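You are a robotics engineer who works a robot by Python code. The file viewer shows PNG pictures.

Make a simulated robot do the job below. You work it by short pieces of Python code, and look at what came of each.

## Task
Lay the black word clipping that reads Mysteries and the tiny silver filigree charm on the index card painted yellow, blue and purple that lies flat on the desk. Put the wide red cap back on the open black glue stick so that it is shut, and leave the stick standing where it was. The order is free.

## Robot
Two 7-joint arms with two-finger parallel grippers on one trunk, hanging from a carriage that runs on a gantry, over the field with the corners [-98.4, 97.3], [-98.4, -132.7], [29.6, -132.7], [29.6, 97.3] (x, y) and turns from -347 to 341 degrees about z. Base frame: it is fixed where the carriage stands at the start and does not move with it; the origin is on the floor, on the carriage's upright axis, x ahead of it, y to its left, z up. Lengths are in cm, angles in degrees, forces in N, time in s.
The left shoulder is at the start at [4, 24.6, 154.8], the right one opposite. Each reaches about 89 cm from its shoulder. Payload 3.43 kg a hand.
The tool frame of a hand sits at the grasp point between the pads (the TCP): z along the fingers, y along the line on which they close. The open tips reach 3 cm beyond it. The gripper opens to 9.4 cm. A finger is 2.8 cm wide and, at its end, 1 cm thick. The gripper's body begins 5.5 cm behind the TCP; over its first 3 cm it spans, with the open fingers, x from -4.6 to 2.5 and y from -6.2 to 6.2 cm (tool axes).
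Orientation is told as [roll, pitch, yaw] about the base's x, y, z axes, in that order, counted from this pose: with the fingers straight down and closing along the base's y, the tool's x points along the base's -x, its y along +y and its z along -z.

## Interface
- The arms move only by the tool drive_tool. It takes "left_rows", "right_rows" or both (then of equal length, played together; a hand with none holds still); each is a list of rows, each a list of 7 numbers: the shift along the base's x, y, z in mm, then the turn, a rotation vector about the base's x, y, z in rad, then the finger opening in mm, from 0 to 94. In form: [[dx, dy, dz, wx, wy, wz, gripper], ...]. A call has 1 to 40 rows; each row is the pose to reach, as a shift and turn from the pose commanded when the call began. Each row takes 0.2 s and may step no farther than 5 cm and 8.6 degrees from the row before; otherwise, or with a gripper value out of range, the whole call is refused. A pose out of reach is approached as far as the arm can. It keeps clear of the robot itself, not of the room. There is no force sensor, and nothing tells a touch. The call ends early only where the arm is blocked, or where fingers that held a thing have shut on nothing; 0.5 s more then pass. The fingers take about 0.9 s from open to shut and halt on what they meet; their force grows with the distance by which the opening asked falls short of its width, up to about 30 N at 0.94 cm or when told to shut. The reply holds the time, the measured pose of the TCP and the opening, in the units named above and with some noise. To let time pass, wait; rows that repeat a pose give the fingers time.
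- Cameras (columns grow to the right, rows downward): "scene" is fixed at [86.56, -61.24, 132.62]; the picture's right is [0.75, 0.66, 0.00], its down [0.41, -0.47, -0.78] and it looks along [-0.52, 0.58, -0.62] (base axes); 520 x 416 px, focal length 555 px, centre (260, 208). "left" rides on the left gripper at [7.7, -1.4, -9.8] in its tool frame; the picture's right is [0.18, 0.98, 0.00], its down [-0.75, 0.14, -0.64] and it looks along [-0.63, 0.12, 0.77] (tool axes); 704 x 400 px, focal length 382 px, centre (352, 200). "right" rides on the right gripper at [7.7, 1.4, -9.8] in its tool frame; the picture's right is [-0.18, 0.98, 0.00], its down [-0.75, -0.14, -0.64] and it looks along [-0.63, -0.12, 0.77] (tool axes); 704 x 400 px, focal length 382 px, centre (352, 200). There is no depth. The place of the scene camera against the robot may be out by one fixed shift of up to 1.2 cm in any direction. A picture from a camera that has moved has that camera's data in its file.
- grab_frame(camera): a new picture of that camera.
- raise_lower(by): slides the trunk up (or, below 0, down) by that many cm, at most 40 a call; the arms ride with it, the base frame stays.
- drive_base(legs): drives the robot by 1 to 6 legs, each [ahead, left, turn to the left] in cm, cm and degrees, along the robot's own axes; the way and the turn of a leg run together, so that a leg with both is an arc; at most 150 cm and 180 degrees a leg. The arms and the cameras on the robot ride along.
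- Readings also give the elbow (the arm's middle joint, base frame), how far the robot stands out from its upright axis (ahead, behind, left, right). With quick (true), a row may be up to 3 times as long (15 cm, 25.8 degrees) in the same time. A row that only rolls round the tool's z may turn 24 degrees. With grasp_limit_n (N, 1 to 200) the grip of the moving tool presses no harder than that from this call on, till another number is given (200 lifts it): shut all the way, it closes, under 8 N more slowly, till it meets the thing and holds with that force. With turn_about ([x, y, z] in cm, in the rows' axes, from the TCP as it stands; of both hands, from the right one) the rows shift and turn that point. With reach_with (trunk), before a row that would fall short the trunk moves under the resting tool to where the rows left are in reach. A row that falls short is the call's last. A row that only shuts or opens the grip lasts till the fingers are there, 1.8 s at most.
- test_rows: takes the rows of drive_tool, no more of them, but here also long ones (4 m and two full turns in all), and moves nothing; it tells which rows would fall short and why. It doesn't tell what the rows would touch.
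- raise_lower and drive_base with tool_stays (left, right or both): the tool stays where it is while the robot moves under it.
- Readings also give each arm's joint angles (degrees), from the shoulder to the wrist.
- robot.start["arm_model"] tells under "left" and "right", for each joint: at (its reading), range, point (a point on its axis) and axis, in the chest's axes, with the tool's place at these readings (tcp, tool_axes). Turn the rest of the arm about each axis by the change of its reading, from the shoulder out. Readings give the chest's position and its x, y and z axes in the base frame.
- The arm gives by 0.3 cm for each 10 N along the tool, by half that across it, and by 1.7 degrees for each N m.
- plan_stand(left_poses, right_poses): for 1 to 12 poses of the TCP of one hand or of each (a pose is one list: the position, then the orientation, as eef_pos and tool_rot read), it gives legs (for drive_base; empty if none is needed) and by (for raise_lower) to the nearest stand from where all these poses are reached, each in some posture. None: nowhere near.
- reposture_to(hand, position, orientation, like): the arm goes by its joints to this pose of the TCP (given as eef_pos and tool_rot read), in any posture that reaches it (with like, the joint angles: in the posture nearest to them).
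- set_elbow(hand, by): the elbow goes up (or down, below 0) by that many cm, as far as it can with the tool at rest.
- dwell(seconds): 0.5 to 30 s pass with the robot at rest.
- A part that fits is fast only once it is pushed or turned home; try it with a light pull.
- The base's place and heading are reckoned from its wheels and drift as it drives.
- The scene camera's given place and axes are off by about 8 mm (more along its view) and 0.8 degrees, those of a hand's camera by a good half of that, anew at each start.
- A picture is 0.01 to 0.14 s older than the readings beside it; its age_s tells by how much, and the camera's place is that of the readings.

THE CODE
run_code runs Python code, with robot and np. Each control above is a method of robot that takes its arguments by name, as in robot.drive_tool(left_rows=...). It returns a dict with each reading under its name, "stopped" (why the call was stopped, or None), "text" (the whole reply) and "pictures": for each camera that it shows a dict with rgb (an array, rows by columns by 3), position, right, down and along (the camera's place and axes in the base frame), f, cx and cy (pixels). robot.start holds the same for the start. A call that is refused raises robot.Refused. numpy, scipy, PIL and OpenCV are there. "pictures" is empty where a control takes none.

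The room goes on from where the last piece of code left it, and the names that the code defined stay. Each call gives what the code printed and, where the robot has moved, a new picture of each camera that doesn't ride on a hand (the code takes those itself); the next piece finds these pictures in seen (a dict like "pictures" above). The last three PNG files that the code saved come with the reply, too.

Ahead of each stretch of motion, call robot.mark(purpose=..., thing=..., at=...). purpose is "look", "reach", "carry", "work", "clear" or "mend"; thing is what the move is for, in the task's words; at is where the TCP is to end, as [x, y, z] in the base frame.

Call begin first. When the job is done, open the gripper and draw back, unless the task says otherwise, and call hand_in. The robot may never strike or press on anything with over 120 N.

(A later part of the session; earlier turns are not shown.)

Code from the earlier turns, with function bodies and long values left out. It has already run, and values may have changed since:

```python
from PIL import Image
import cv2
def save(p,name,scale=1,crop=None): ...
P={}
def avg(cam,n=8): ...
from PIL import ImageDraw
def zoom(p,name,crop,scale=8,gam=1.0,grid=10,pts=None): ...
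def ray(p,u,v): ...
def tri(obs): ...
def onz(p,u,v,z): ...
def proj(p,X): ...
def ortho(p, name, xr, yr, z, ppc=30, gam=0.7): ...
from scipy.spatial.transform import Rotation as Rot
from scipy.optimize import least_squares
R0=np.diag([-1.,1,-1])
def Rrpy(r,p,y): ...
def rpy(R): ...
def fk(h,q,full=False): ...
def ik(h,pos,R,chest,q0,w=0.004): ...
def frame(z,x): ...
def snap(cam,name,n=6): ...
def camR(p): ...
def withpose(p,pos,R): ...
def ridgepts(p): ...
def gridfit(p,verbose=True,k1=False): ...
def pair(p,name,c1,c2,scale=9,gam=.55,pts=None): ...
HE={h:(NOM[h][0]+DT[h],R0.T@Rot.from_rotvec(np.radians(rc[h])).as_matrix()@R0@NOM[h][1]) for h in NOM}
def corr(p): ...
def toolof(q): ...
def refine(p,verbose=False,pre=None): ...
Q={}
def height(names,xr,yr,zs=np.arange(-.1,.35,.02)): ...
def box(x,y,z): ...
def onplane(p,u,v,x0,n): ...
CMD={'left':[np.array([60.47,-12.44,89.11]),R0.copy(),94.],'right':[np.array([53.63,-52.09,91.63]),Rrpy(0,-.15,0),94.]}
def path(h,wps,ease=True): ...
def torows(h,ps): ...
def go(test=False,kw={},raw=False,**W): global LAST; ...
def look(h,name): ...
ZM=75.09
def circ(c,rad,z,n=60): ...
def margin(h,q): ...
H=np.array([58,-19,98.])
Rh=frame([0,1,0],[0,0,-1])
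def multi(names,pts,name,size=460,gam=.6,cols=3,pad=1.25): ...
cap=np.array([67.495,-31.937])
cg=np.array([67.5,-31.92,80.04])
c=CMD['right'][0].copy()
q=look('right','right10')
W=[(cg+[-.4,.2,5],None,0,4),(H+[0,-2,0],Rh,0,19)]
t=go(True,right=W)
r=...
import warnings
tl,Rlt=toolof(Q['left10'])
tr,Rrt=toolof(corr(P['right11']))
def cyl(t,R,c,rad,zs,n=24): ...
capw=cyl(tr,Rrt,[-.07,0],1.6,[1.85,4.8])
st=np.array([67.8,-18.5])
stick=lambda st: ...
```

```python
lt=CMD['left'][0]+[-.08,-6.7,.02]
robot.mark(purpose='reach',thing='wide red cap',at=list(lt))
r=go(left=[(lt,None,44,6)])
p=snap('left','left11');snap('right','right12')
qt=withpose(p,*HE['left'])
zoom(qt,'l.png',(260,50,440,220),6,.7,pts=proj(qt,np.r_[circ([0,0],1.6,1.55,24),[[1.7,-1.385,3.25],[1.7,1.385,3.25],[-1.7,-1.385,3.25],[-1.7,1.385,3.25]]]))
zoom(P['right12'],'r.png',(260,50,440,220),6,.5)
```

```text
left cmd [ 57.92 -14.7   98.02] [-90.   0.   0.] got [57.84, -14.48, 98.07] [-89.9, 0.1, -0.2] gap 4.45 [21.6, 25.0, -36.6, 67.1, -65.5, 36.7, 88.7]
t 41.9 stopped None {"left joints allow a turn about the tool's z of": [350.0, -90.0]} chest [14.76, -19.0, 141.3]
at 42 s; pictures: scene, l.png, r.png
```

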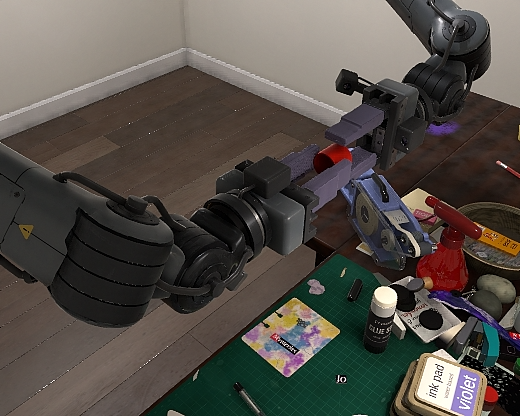

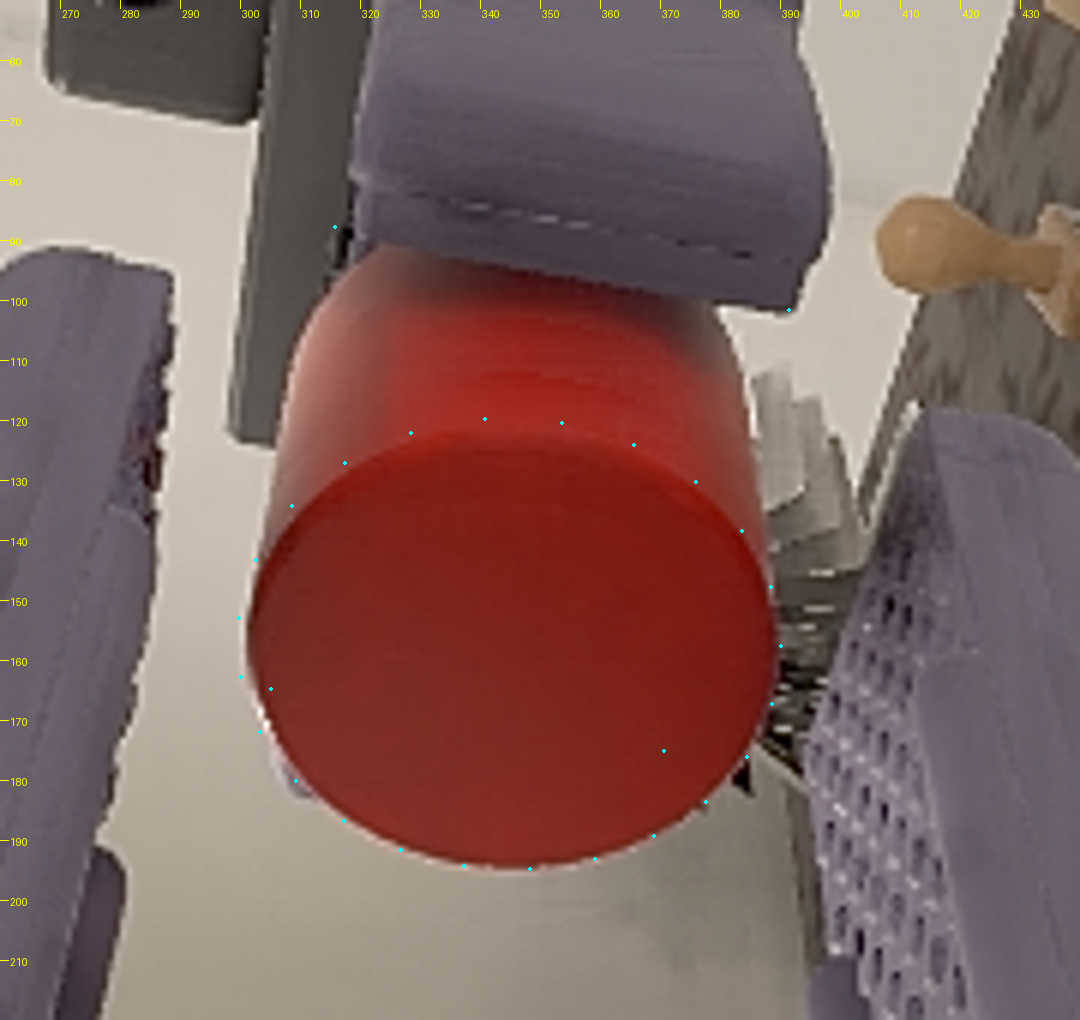

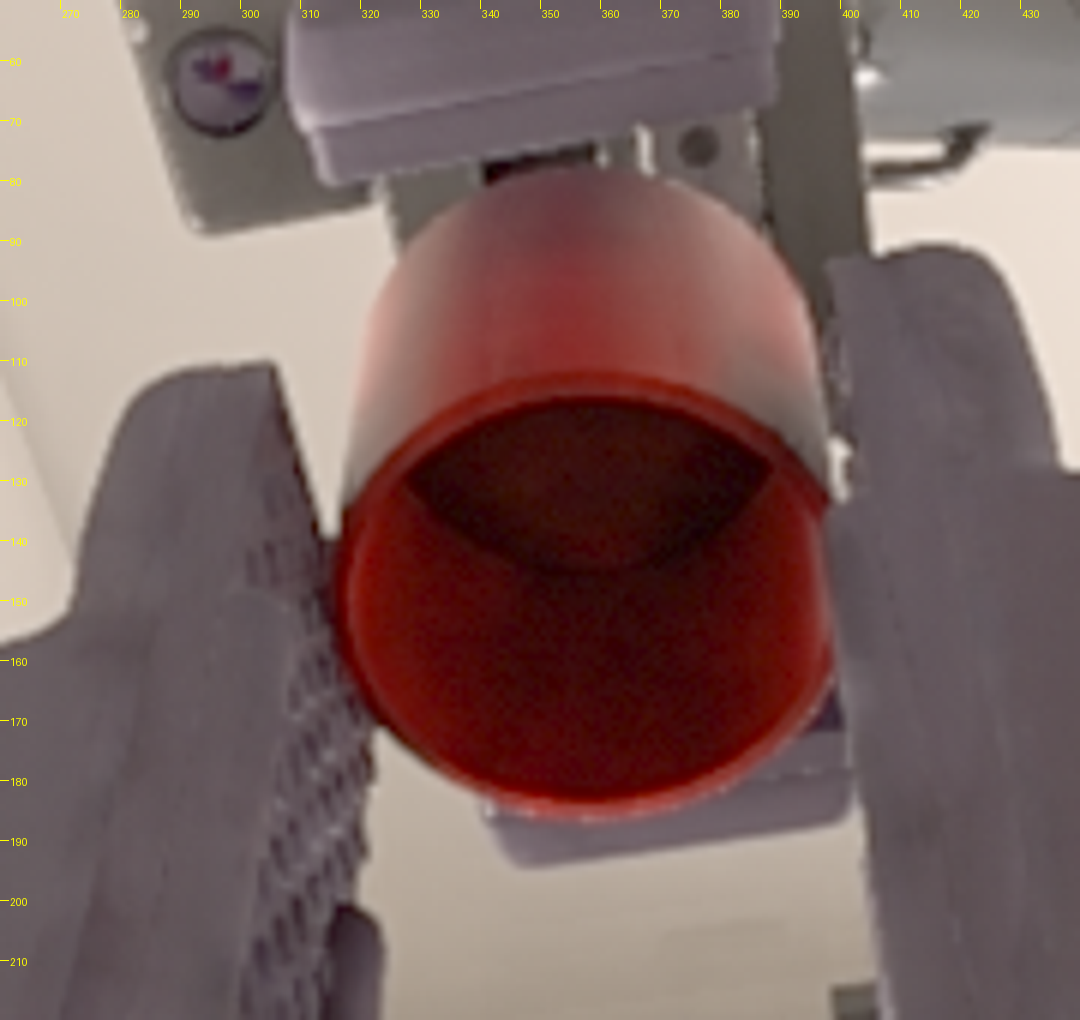

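```python
qr=withpose(P['right12'],*HE['right'])
def f(x):
    g=4.45/2+.064;w=1.385
    return (proj(qr,x+np.array([[g,-w,0],[g,w,0]]))-[[313.3,81],[389.7,66.7]]).ravel()
print('left tips in right tool',least_squares(f,[0,0,3.3]).x)
def f(x):
    g=3.27/2+.064;w=1.385
    return (proj(qt,x+np.array([[g,-w,0],[g,w,0]]))-[[317.8,88.7],[391.9,102.4]]).ravel()
print('right tips in left tool',least_squares(f,[0,0,3.3]).x)
def fitcircle(q,pts,z):
    X=np.array([onz(q,u,v,z)[:2] for u,v in pts]);s=least_squares(lambda x:np.linalg.norm(X-x[:2],axis=1)-x[2],[*X.mean(0),1.5]);return s.x
pts=[(301,155),(345,122.5),(389.7,160),(347,194.8),(317,186.5),(377.5,183.3)]
for z in [1.55,1.7,1.85]: print(z,fitcircle(qt,pts,z))
for z in [4.75,4.85]: print(z,fitcircle(qr,[(358,77),(336,85),(322,102),(378,81.5),(392,96)],z))
for z in [1.8,1.9]: print(z,fitcircle(qr,[(315,150),(357,111.5),(358,187.3),(326,175),(390,173)],z))
```

```text
left tips in right tool [-0.011  0.123  3.308]
right tips in left tool [-0.128  0.071  3.482]
1.55 [-0.043  0.016  1.559]
1.7 [-0.146  0.033  1.58 ]
1.85 [-0.249  0.049  1.6  ]
4.75 [-0.04  -0.005  1.599]
4.85 [-0.091 -0.013  1.61 ]
1.8 [-0.036 -0.048  1.587]
1.9 [-0.1   -0.059  1.601]
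at 42 s; pictures: none, as the robot has not moved
```

```python
r=go(left=[(CMD['left'][0]+[.14,-.1,-.02],None,40,2),(None,None,0,1)],kw=dict(grasp_limit_n=28))
p=snap('left','left12');snap('right','right13')
qt=withpose(p,*HE['left'])
zoom(qt,'l.png',(260,50,440,220),6,.7,pts=proj(qt,circ([0,0],1.58,1.55,24)))
zoom(P['right13'],'r.png',(260,50,440,220),6,.5)
```

```text
left cmd [ 58.06 -14.8   98.  ] [-90.   0.   0.] got [57.97, -14.64, 98.08] [-89.9, 0.1, -0.2] gap 3.18 [21.9, 24.8, -36.8, 66.7, -65.6, 36.8, 88.6]
t 43.1 stopped None {"left joints allow a turn about the tool's z of": [350.0, -90.0]} chest [14.75, -19.0, 141.3]
at 43 s; pictures: scene, l.png, r.png
```

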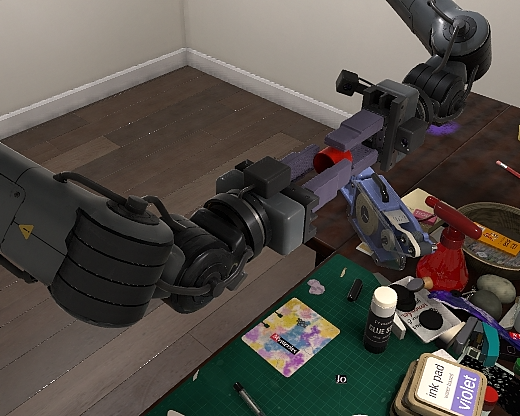

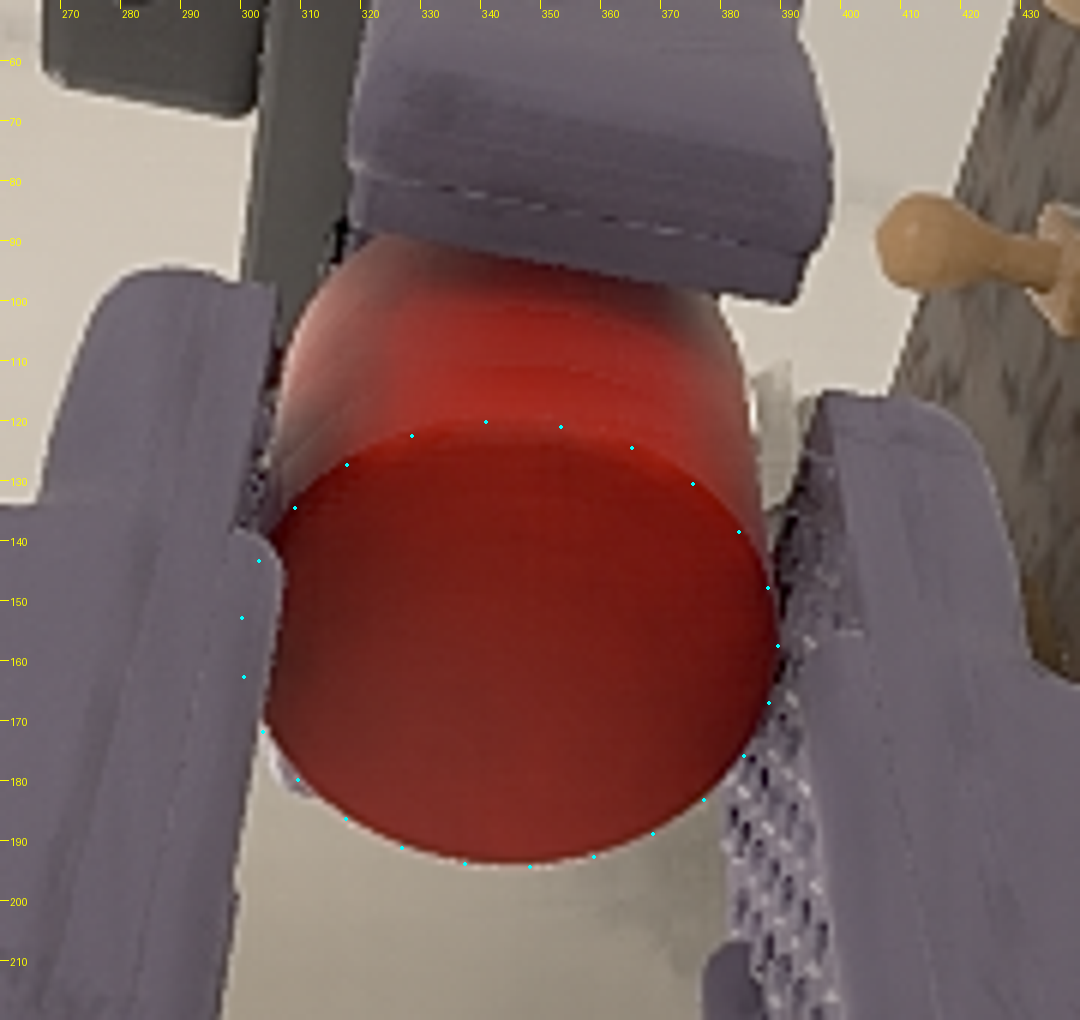

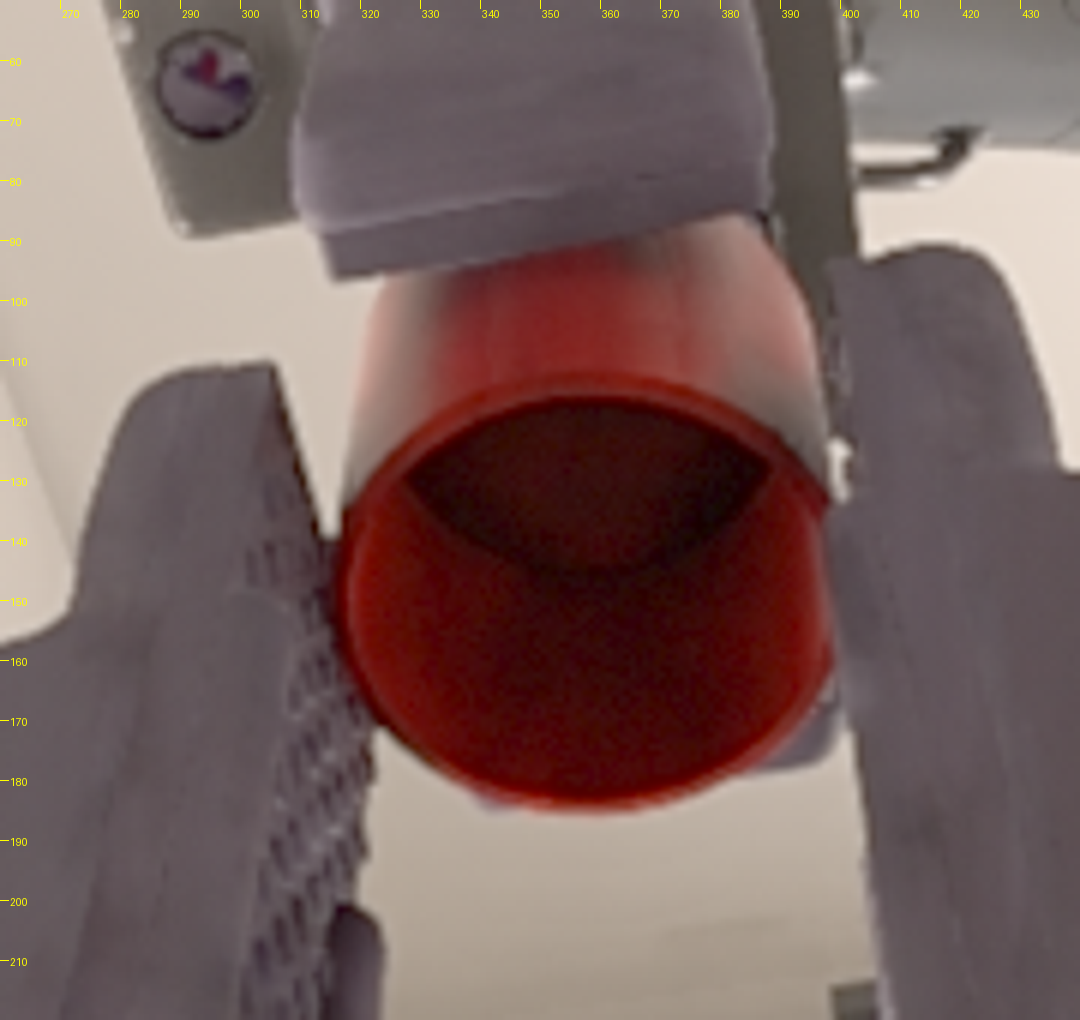

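```python
Rv=Rot.from_euler('z',-12,degrees=True).as_matrix()@frame([0,1,-.9],[0,-1,-1])
rv=np.array([61.5,-34.5,91.])
hov=np.r_[st,89.7]
WR=[(H+[0,-6,0],None,56,3),(rv,Rv,94,10)]
WL=[(None,None,0,5),(hov+[-.3,.2,3],R0,0,15),(hov,R0,0,4)]
t=go(True,left=WL+[(hov+[0,0,-4.5],R0,0,3)],right=WR)
if 'every row' in t['text']:
    robot.mark(purpose='clear',thing='wide red cap',at=list(rv))
    r=go(right=[(None,None,50,1)])
    robot.mark(purpose='carry',thing='wide red cap',at=list(hov))
    r=go(left=WL,right=WR)
    ql=look('left','left13');qr=look('right','right14')
    save(ql,'l.png',2);save(qr,'r.png',2)
```

```text
every row is in reach
right cmd [ 58. -21.  98.] [ 90. -90.   0.] got [58.06, -20.92, 97.99] [37.0, -89.7, 53.1] gap 4.95 [22.1, 23.1, -38.4, 67.3, -62.7, 35.4, 0.3]
t 43.9 stopped None {"right joints allow a turn about the tool's z of": [180.0, -260.0]} chest [14.75, -19.0, 141.3]
left cmd [ 67.8 -18.5  89.7] [0. 0. 0.] got [67.78, -18.28, 89.78] [-0.1, -0.1, 0.2] gap 3.18 [55.8, -3.1, -66.9, 37.4, -72.6, -38.4, 117.4]
right cmd [ 61.5 -34.5  91. ] [ -0.    -48.013  78.   ] got [61.48, -34.38, 91.03] [0.1, -47.8, 78.0] gap 9.27 [21.3, 37.1, -37.0, 80.6, -58.5, -1.3, 16.2]
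t 49.1 stopped None {"left joints allow a turn about the tool's z of": [340.0, -150.0], "right joints allow a turn about the tool's z of": [170.0, -240.0]} chest [14.74, -19.0, 141.3]
left13 seen tool [ 67.767 -18.336  89.697] [-0.162 -0.116  0.234] minus cmd [-0.033  0.164 -0.003]
right14 seen tool [ 61.418 -34.479  90.972] [  0.154 -47.867  78.004] minus cmd [-0.082  0.021 -0.028]
at 49 s; pictures: scene, l.png, r.png
```

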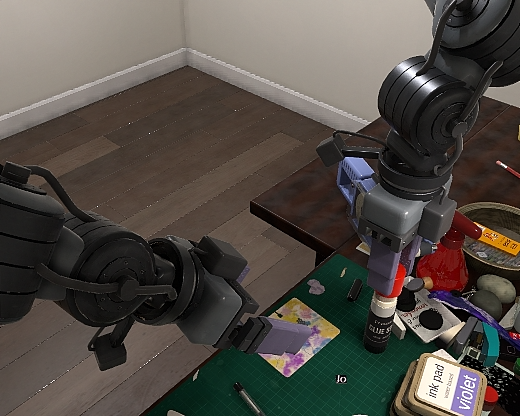

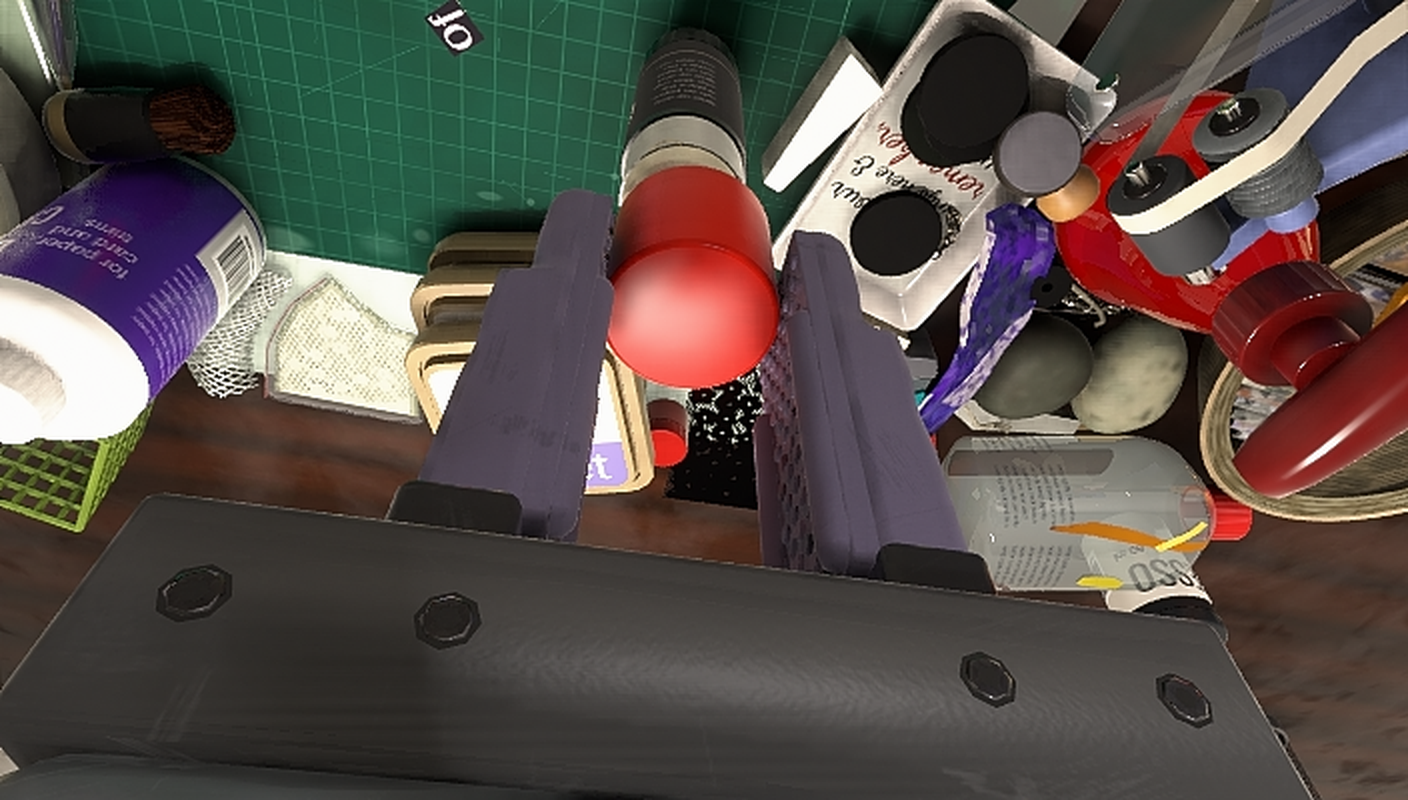

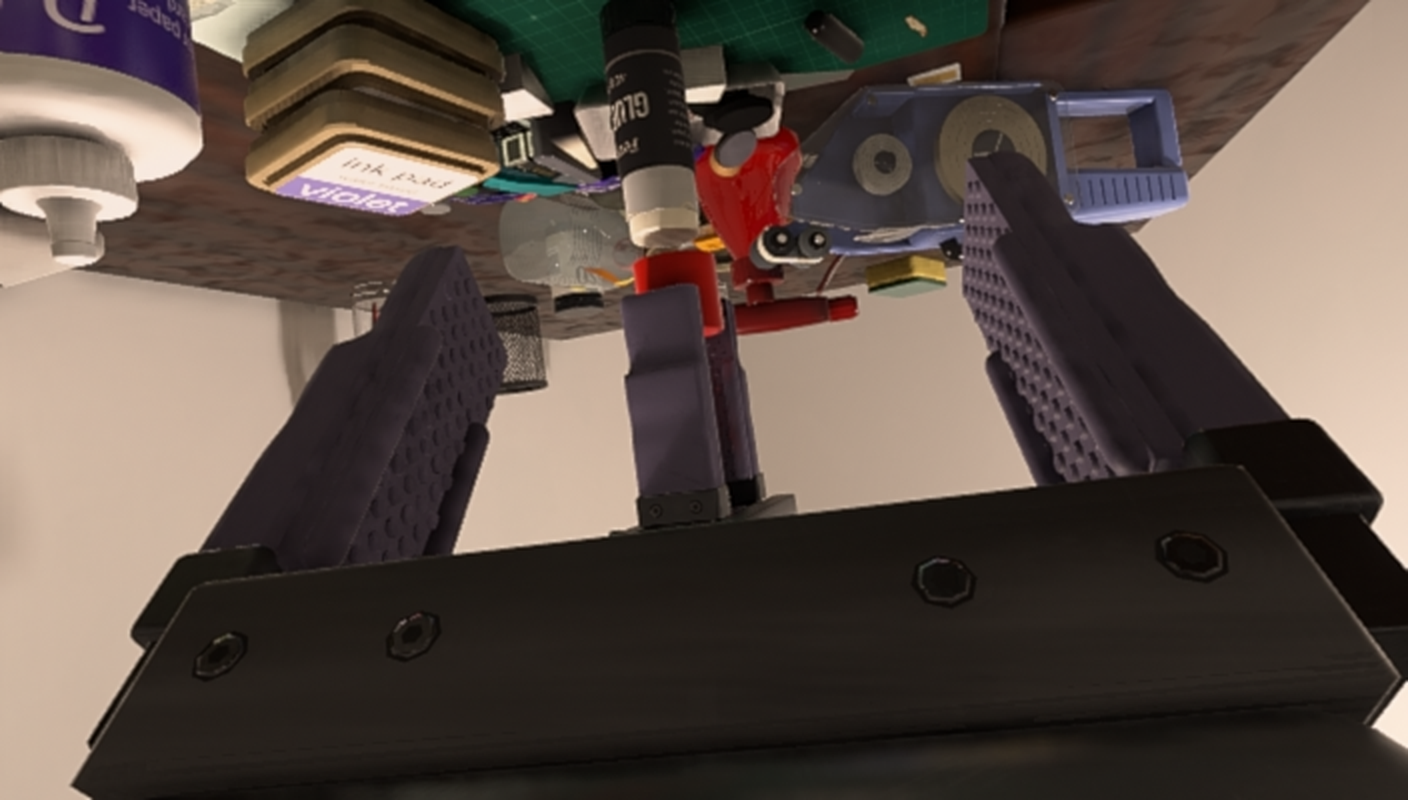

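```python
stick=lambda st:np.r_[circ(st,1.3,84.3,24),circ(st,1.42,83.5,24),circ(st,1.5,81.8,24),circ(st,1.5,76.4,24),circ(st,1.42,ZM,24)]
def side(q,name,ppc=90,zr=(75,89),w=3,gam=.6):
    d=np.r_[st,0]-q['position']*[1,1,0];d/=np.linalg.norm(d);e=np.array([d[1],-d[0],0])
    ss=np.arange(-w,w,1/ppc);zs=np.arange(zr[1],zr[0],-1/ppc);Z,Ss=np.meshgrid(zs,ss,indexing='ij')
    uv=proj(q,np.r_[st,0]+Ss[...,None]*e+Z[...,None]*np.array([0,0,1]))
    a=cv2.remap(np.array(q['rgb'],np.float32),(uv[...,0]-.5).astype(np.float32),(uv[...,1]-.5).astype(np.float32),cv2.INTER_CUBIC).clip(0,255)
    im=Image.fromarray((255*(a/255)**gam).astype(np.uint8));dr=ImageDraw.Draw(im)
    for z in np.arange(zr[0],zr[1],.25):
        if z%1==0: dr.text((0,(zr[1]-z)*ppc-5),str(int(z)),fill=(255,255,0))
        for s_ in ([-1.6,1.6] if z>84.6 else [-1.42,1.42] if z>81.8 else [-1.5,1.5]): dr.ellipse([(s_+w)*ppc-1,(zr[1]-z)*ppc-1,(s_+w)*ppc+1,(zr[1]-z)*ppc+1],fill=(0,255,255))
    dr.text((20,0),'right = '+str(e.round(2)),fill=(255,255,0))
    return np.array(im)
def scenepic(name):
    p=snap('scene',name);Q[name]=withpose(p,Q['scene0']['position'],camR(Q['scene0']));return Q[name]
Image.fromarray(np.hstack([side(qr,''),side(ql,''),side(scenepic('scene13'),'')])).save('s.png')
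tl,Rlt=toolof(ql)
zoom(ql,'l.png',(270,0,420,210),5.5,.7,pts=proj(ql,np.r_[stick(st),cyl(tl,Rlt,[0,0],1.59,[1.58,4.55])]))
```

```text
at 49 s; pictures: s.png, l.png
```

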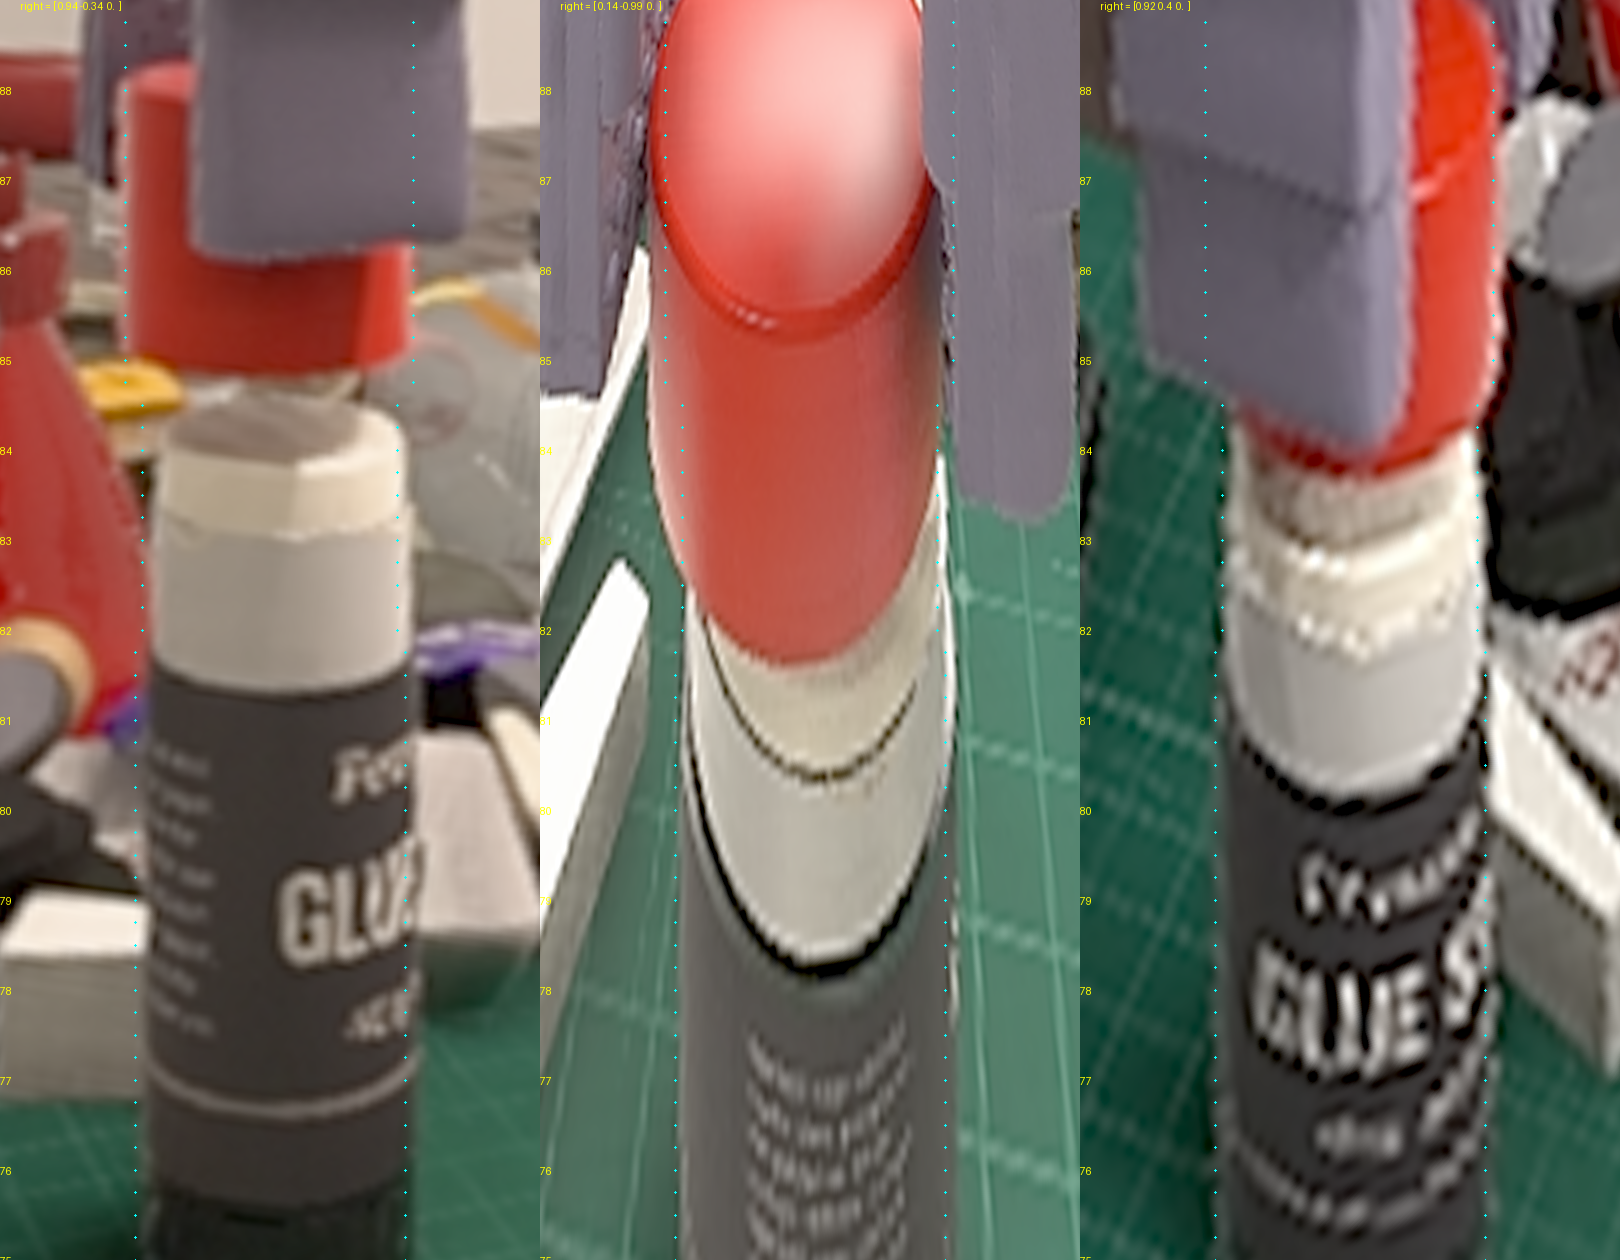

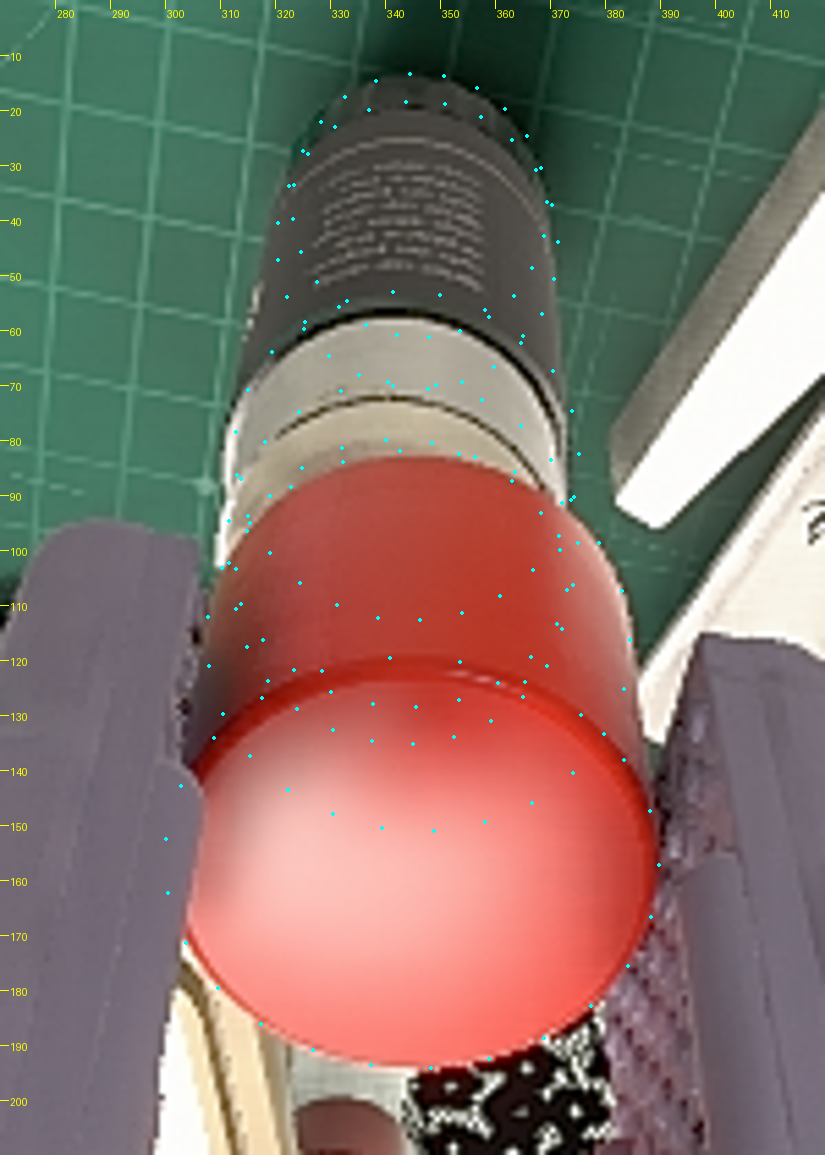

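```python
Rc_=Rrpy(.15,.1,0)
r=go(left=[(CMD['left'][0]+[.09,-.27,-.6],Rc_,0,3)])
def views(k,zr=(79,89)):
    ql=look('left','left'+k);p=snap('right','right'+k);Q['right'+k]=qr=withpose(p,Q['right14']['position'],camR(Q['right14']))
    Image.fromarray(np.hstack([side(qr,'',zr=zr),side(ql,'',zr=zr),side(scenepic('scene'+k),'',zr=zr)])).save('s.png')
    return ql,qr
ql,qr=views('15')
```

```text
left cmd [ 67.89 -18.77  89.1 ] [0.15 0.1  0.  ] got [67.98, -18.68, 89.03] [0.2, 0.3, 0.2] gap 3.18 [56.1, -5.0, -67.3, 33.6, -71.2, -37.9, 115.4]
t 49.9 stopped None {"left joints allow a turn about the tool's z of": [340.0, -150.0]} chest [14.76, -19.02, 141.3]
left15 seen tool [ 67.844 -18.691  89.117] [0.247 0.226 0.215] minus cmd [-0.046  0.079  0.017]
at 50 s; pictures: scene, s.png
```

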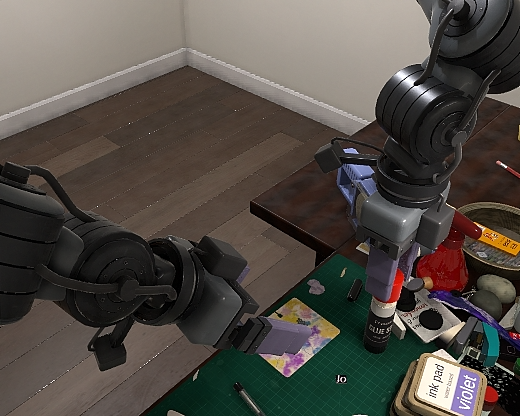

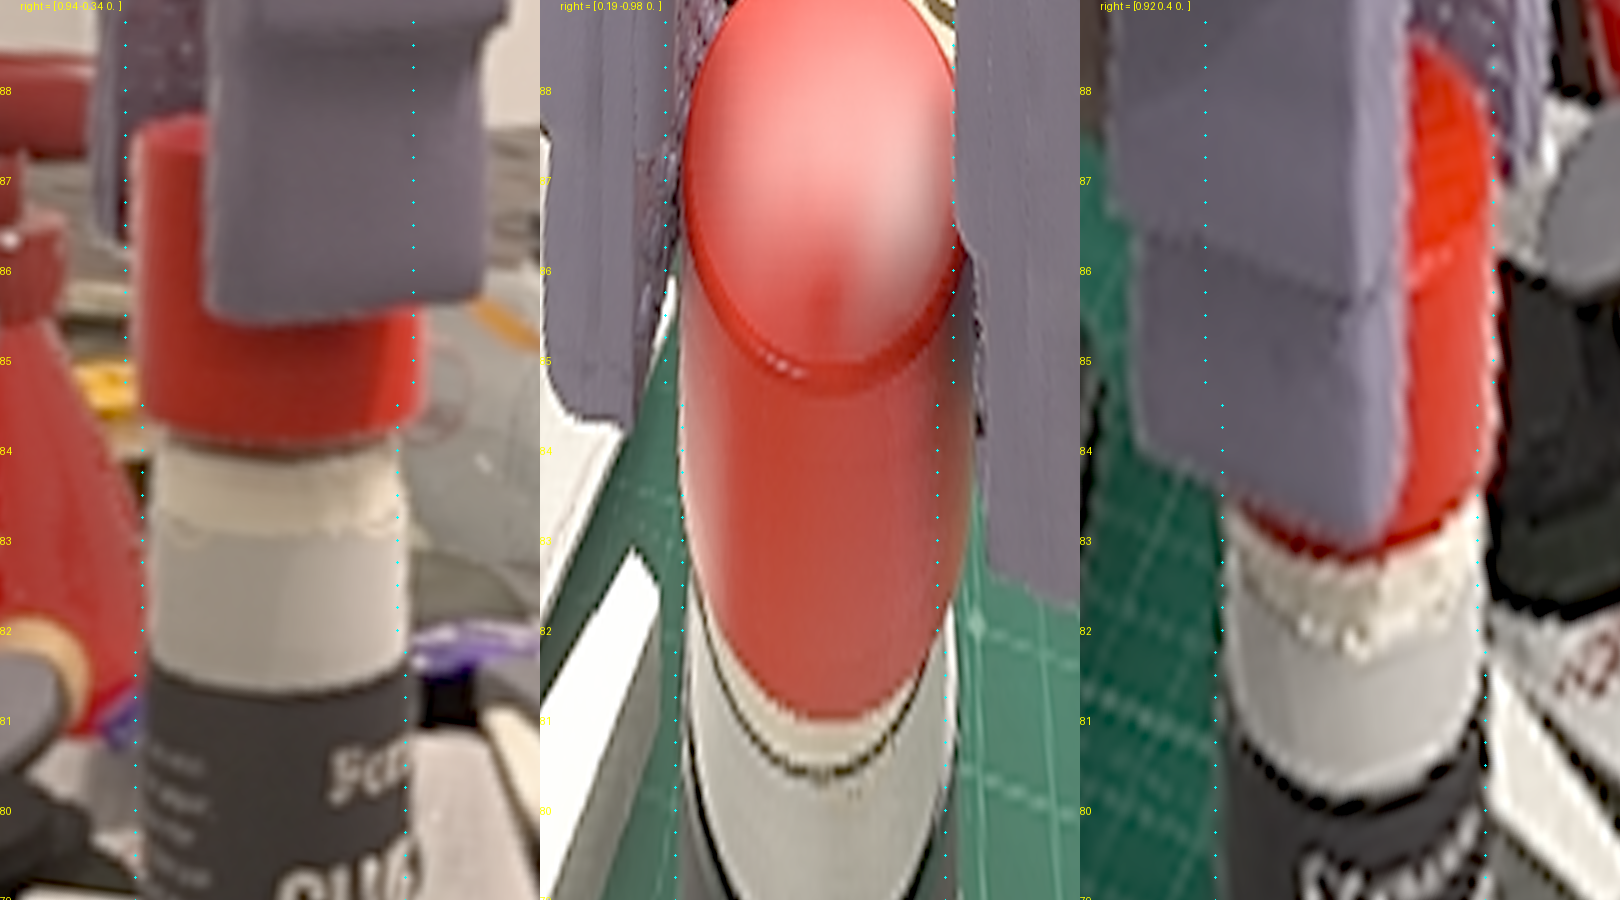

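```python
robot.mark(purpose='work',thing='wide red cap',at=[67.9,-18.7,86.2])
r=go(left=[(CMD['left'][0]+[.02,.04,-.3],Rrpy(.05,0,0),0,1),(CMD['left'][0]+[.02,.04,-1.7],None,0,5)])
ql,qr=views('16')
```

```text
left cmd [ 67.91 -18.73  87.4 ] [0.05 0.   0.  ] got [67.89, -18.55, 87.59] [0.2, 0.3, 0.2] gap 3.18 [55.6, -6.8, -68.0, 28.6, -67.4, -36.7, 111.3]
t 51.4 stopped None {"left joints allow a turn about the tool's z of": [340.0, -150.0]} chest [14.75, -19.0, 141.3]
left16 seen tool [ 67.916 -18.612  87.411] [0.239 0.252 0.188] minus cmd [0.006 0.118 0.011]
at 51 s; pictures: scene, s.png
```

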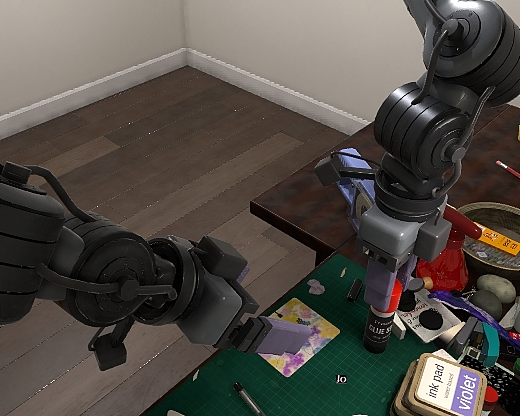

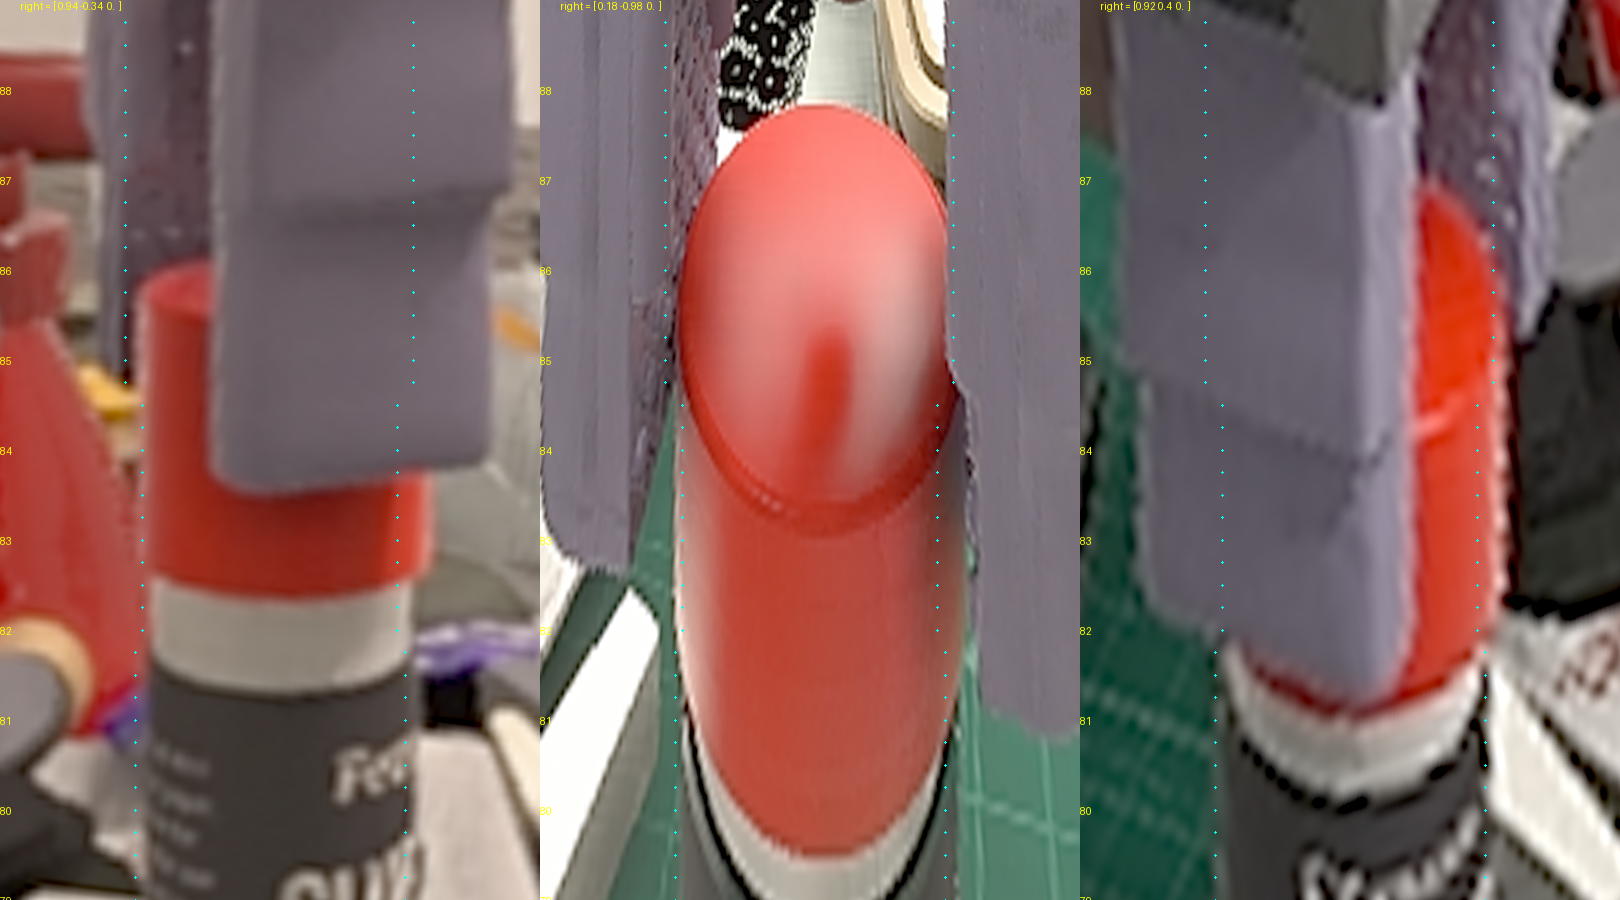

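```python
c=CMD['left'][0].copy()
t=go(True,left=[(c+[-.07,-.02,-2.6],None,0,8)])
r=go(left=[(c+[-.07,-.02,-.5],None,0,2),(c+[-.07,-.02,-1.5],None,0,5)])
ql,qr=views('17')
zoom(ql,'l.png',(270,0,420,210),4,.7,pts=proj(withpose(ql,*HE['left']),circ([0,0],1.59,1.58,24)))
```

```text
every row is in reach
left cmd [ 67.84 -18.75  85.9 ] [0.05 0.   0.  ] got [67.91, -18.6, 86.6] [0.1, 0.3, 0.1] gap 3.18 [55.3, -8.2, -68.2, 25.4, -65.1, -35.9, 108.7]
t 53.1 stopped None {"left joints allow a turn about the tool's z of": [330.0, -150.0]} chest [14.78, -18.96, 141.31]
left17 seen tool [ 67.925 -18.624  86.466] [0.238 0.21  0.096] minus cmd [0.085 0.126 0.566]
at 53 s; pictures: scene, s.png, l.png
```

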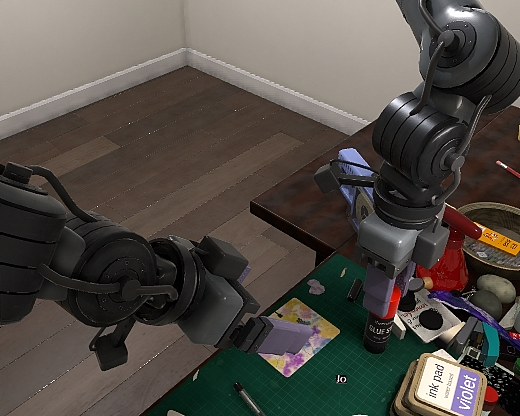

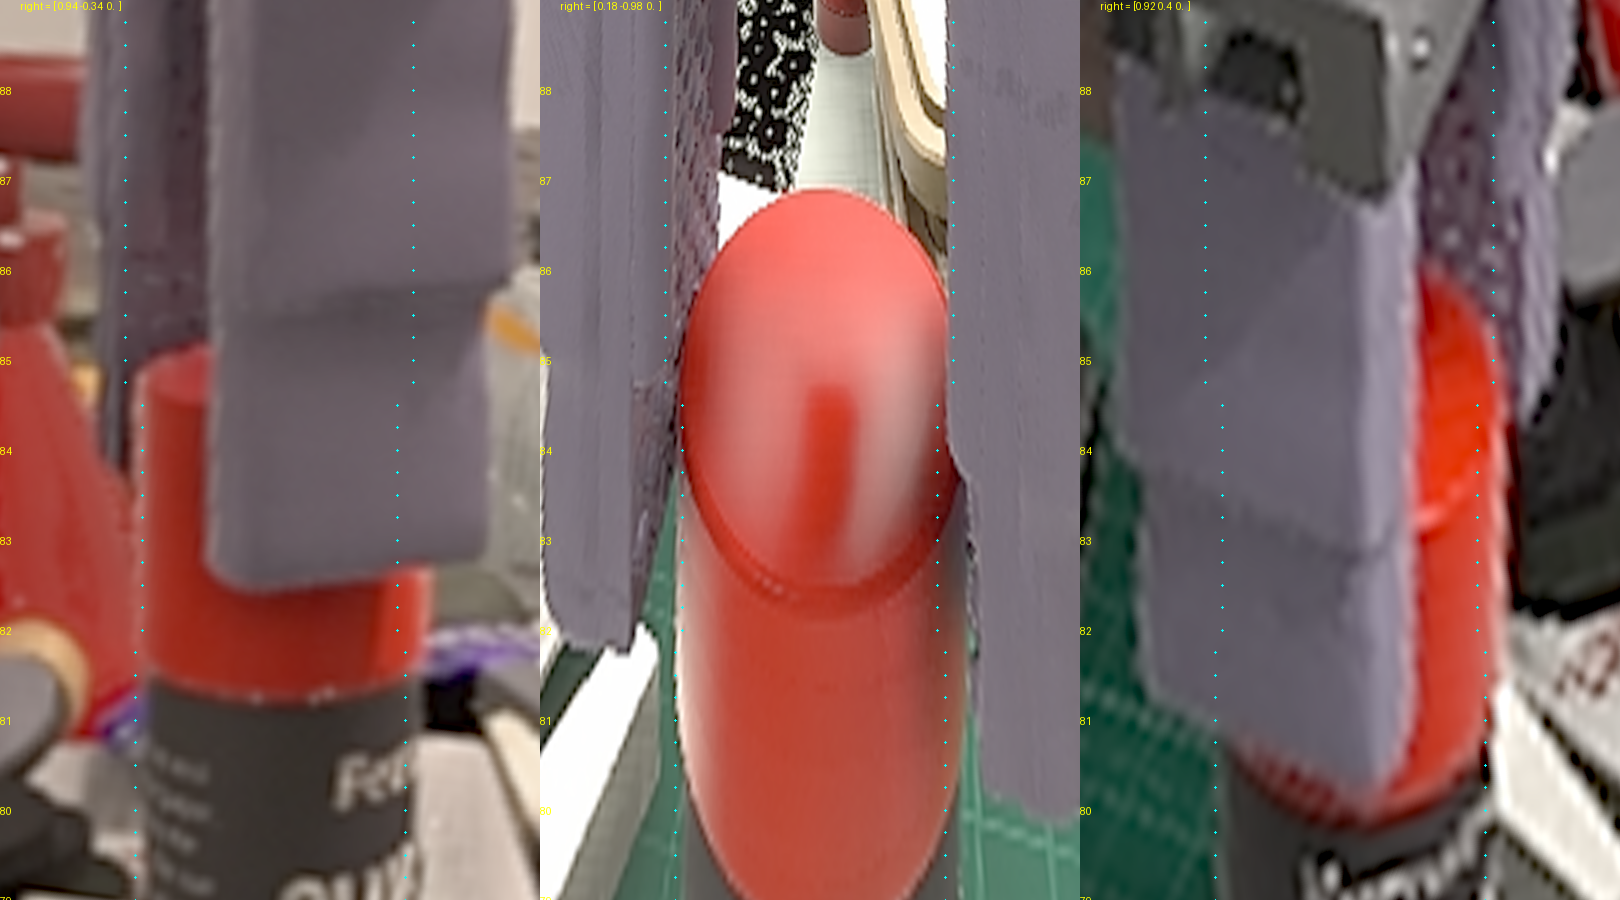

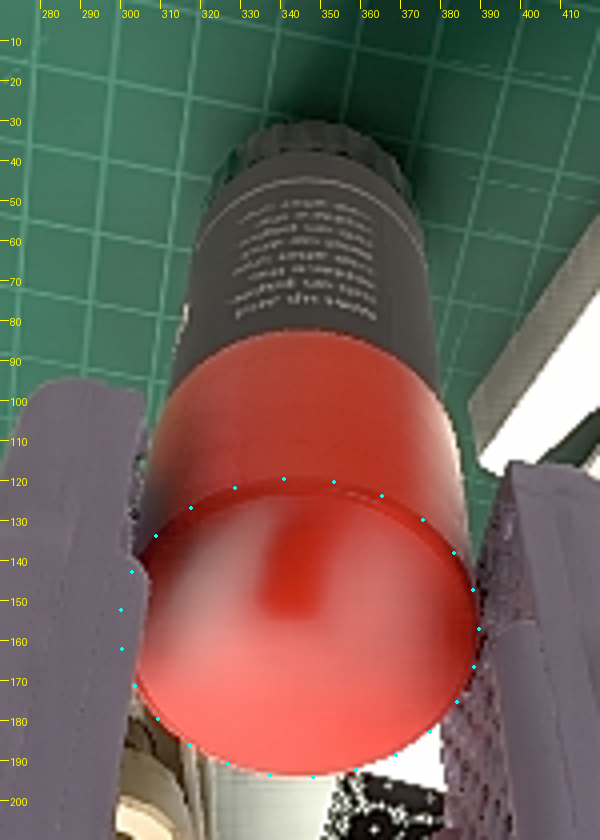

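```python
r=go(left=[([67.89,-18.75,86.92],None,0,4)])
ql,qr=views('18',zr=(74,87))
a=[side(Q[k],'',zr=(73.5,86),ppc=80,w=2.5) for k in ['right17','right18','scene17','scene18']]
Image.fromarray(np.hstack(a)).save('s.png')
zoom(ql,'l.png',(270,0,420,210),4,.7,pts=proj(withpose(ql,*HE['left']),circ([0,0],1.59,1.58,24)))
```

```text
left cmd [ 67.89 -18.75  86.92] [0.05 0.   0.  ] got [67.77, -18.45, 86.82] [-0.1, -0.1, 0.1] gap 3.18 [55.1, -6.6, -68.0, 28.7, -66.3, -36.6, 110.5]
t 54.1 stopped None {"left joints allow a turn about the tool's z of": [340.0, -150.0]} chest [14.65, -19.1, 141.36]
left18 seen tool [ 67.831 -18.592  86.881] [-0.073 -0.001  0.148] minus cmd [-0.059  0.158 -0.039]
at 54 s; pictures: scene, s.png, l.png
```

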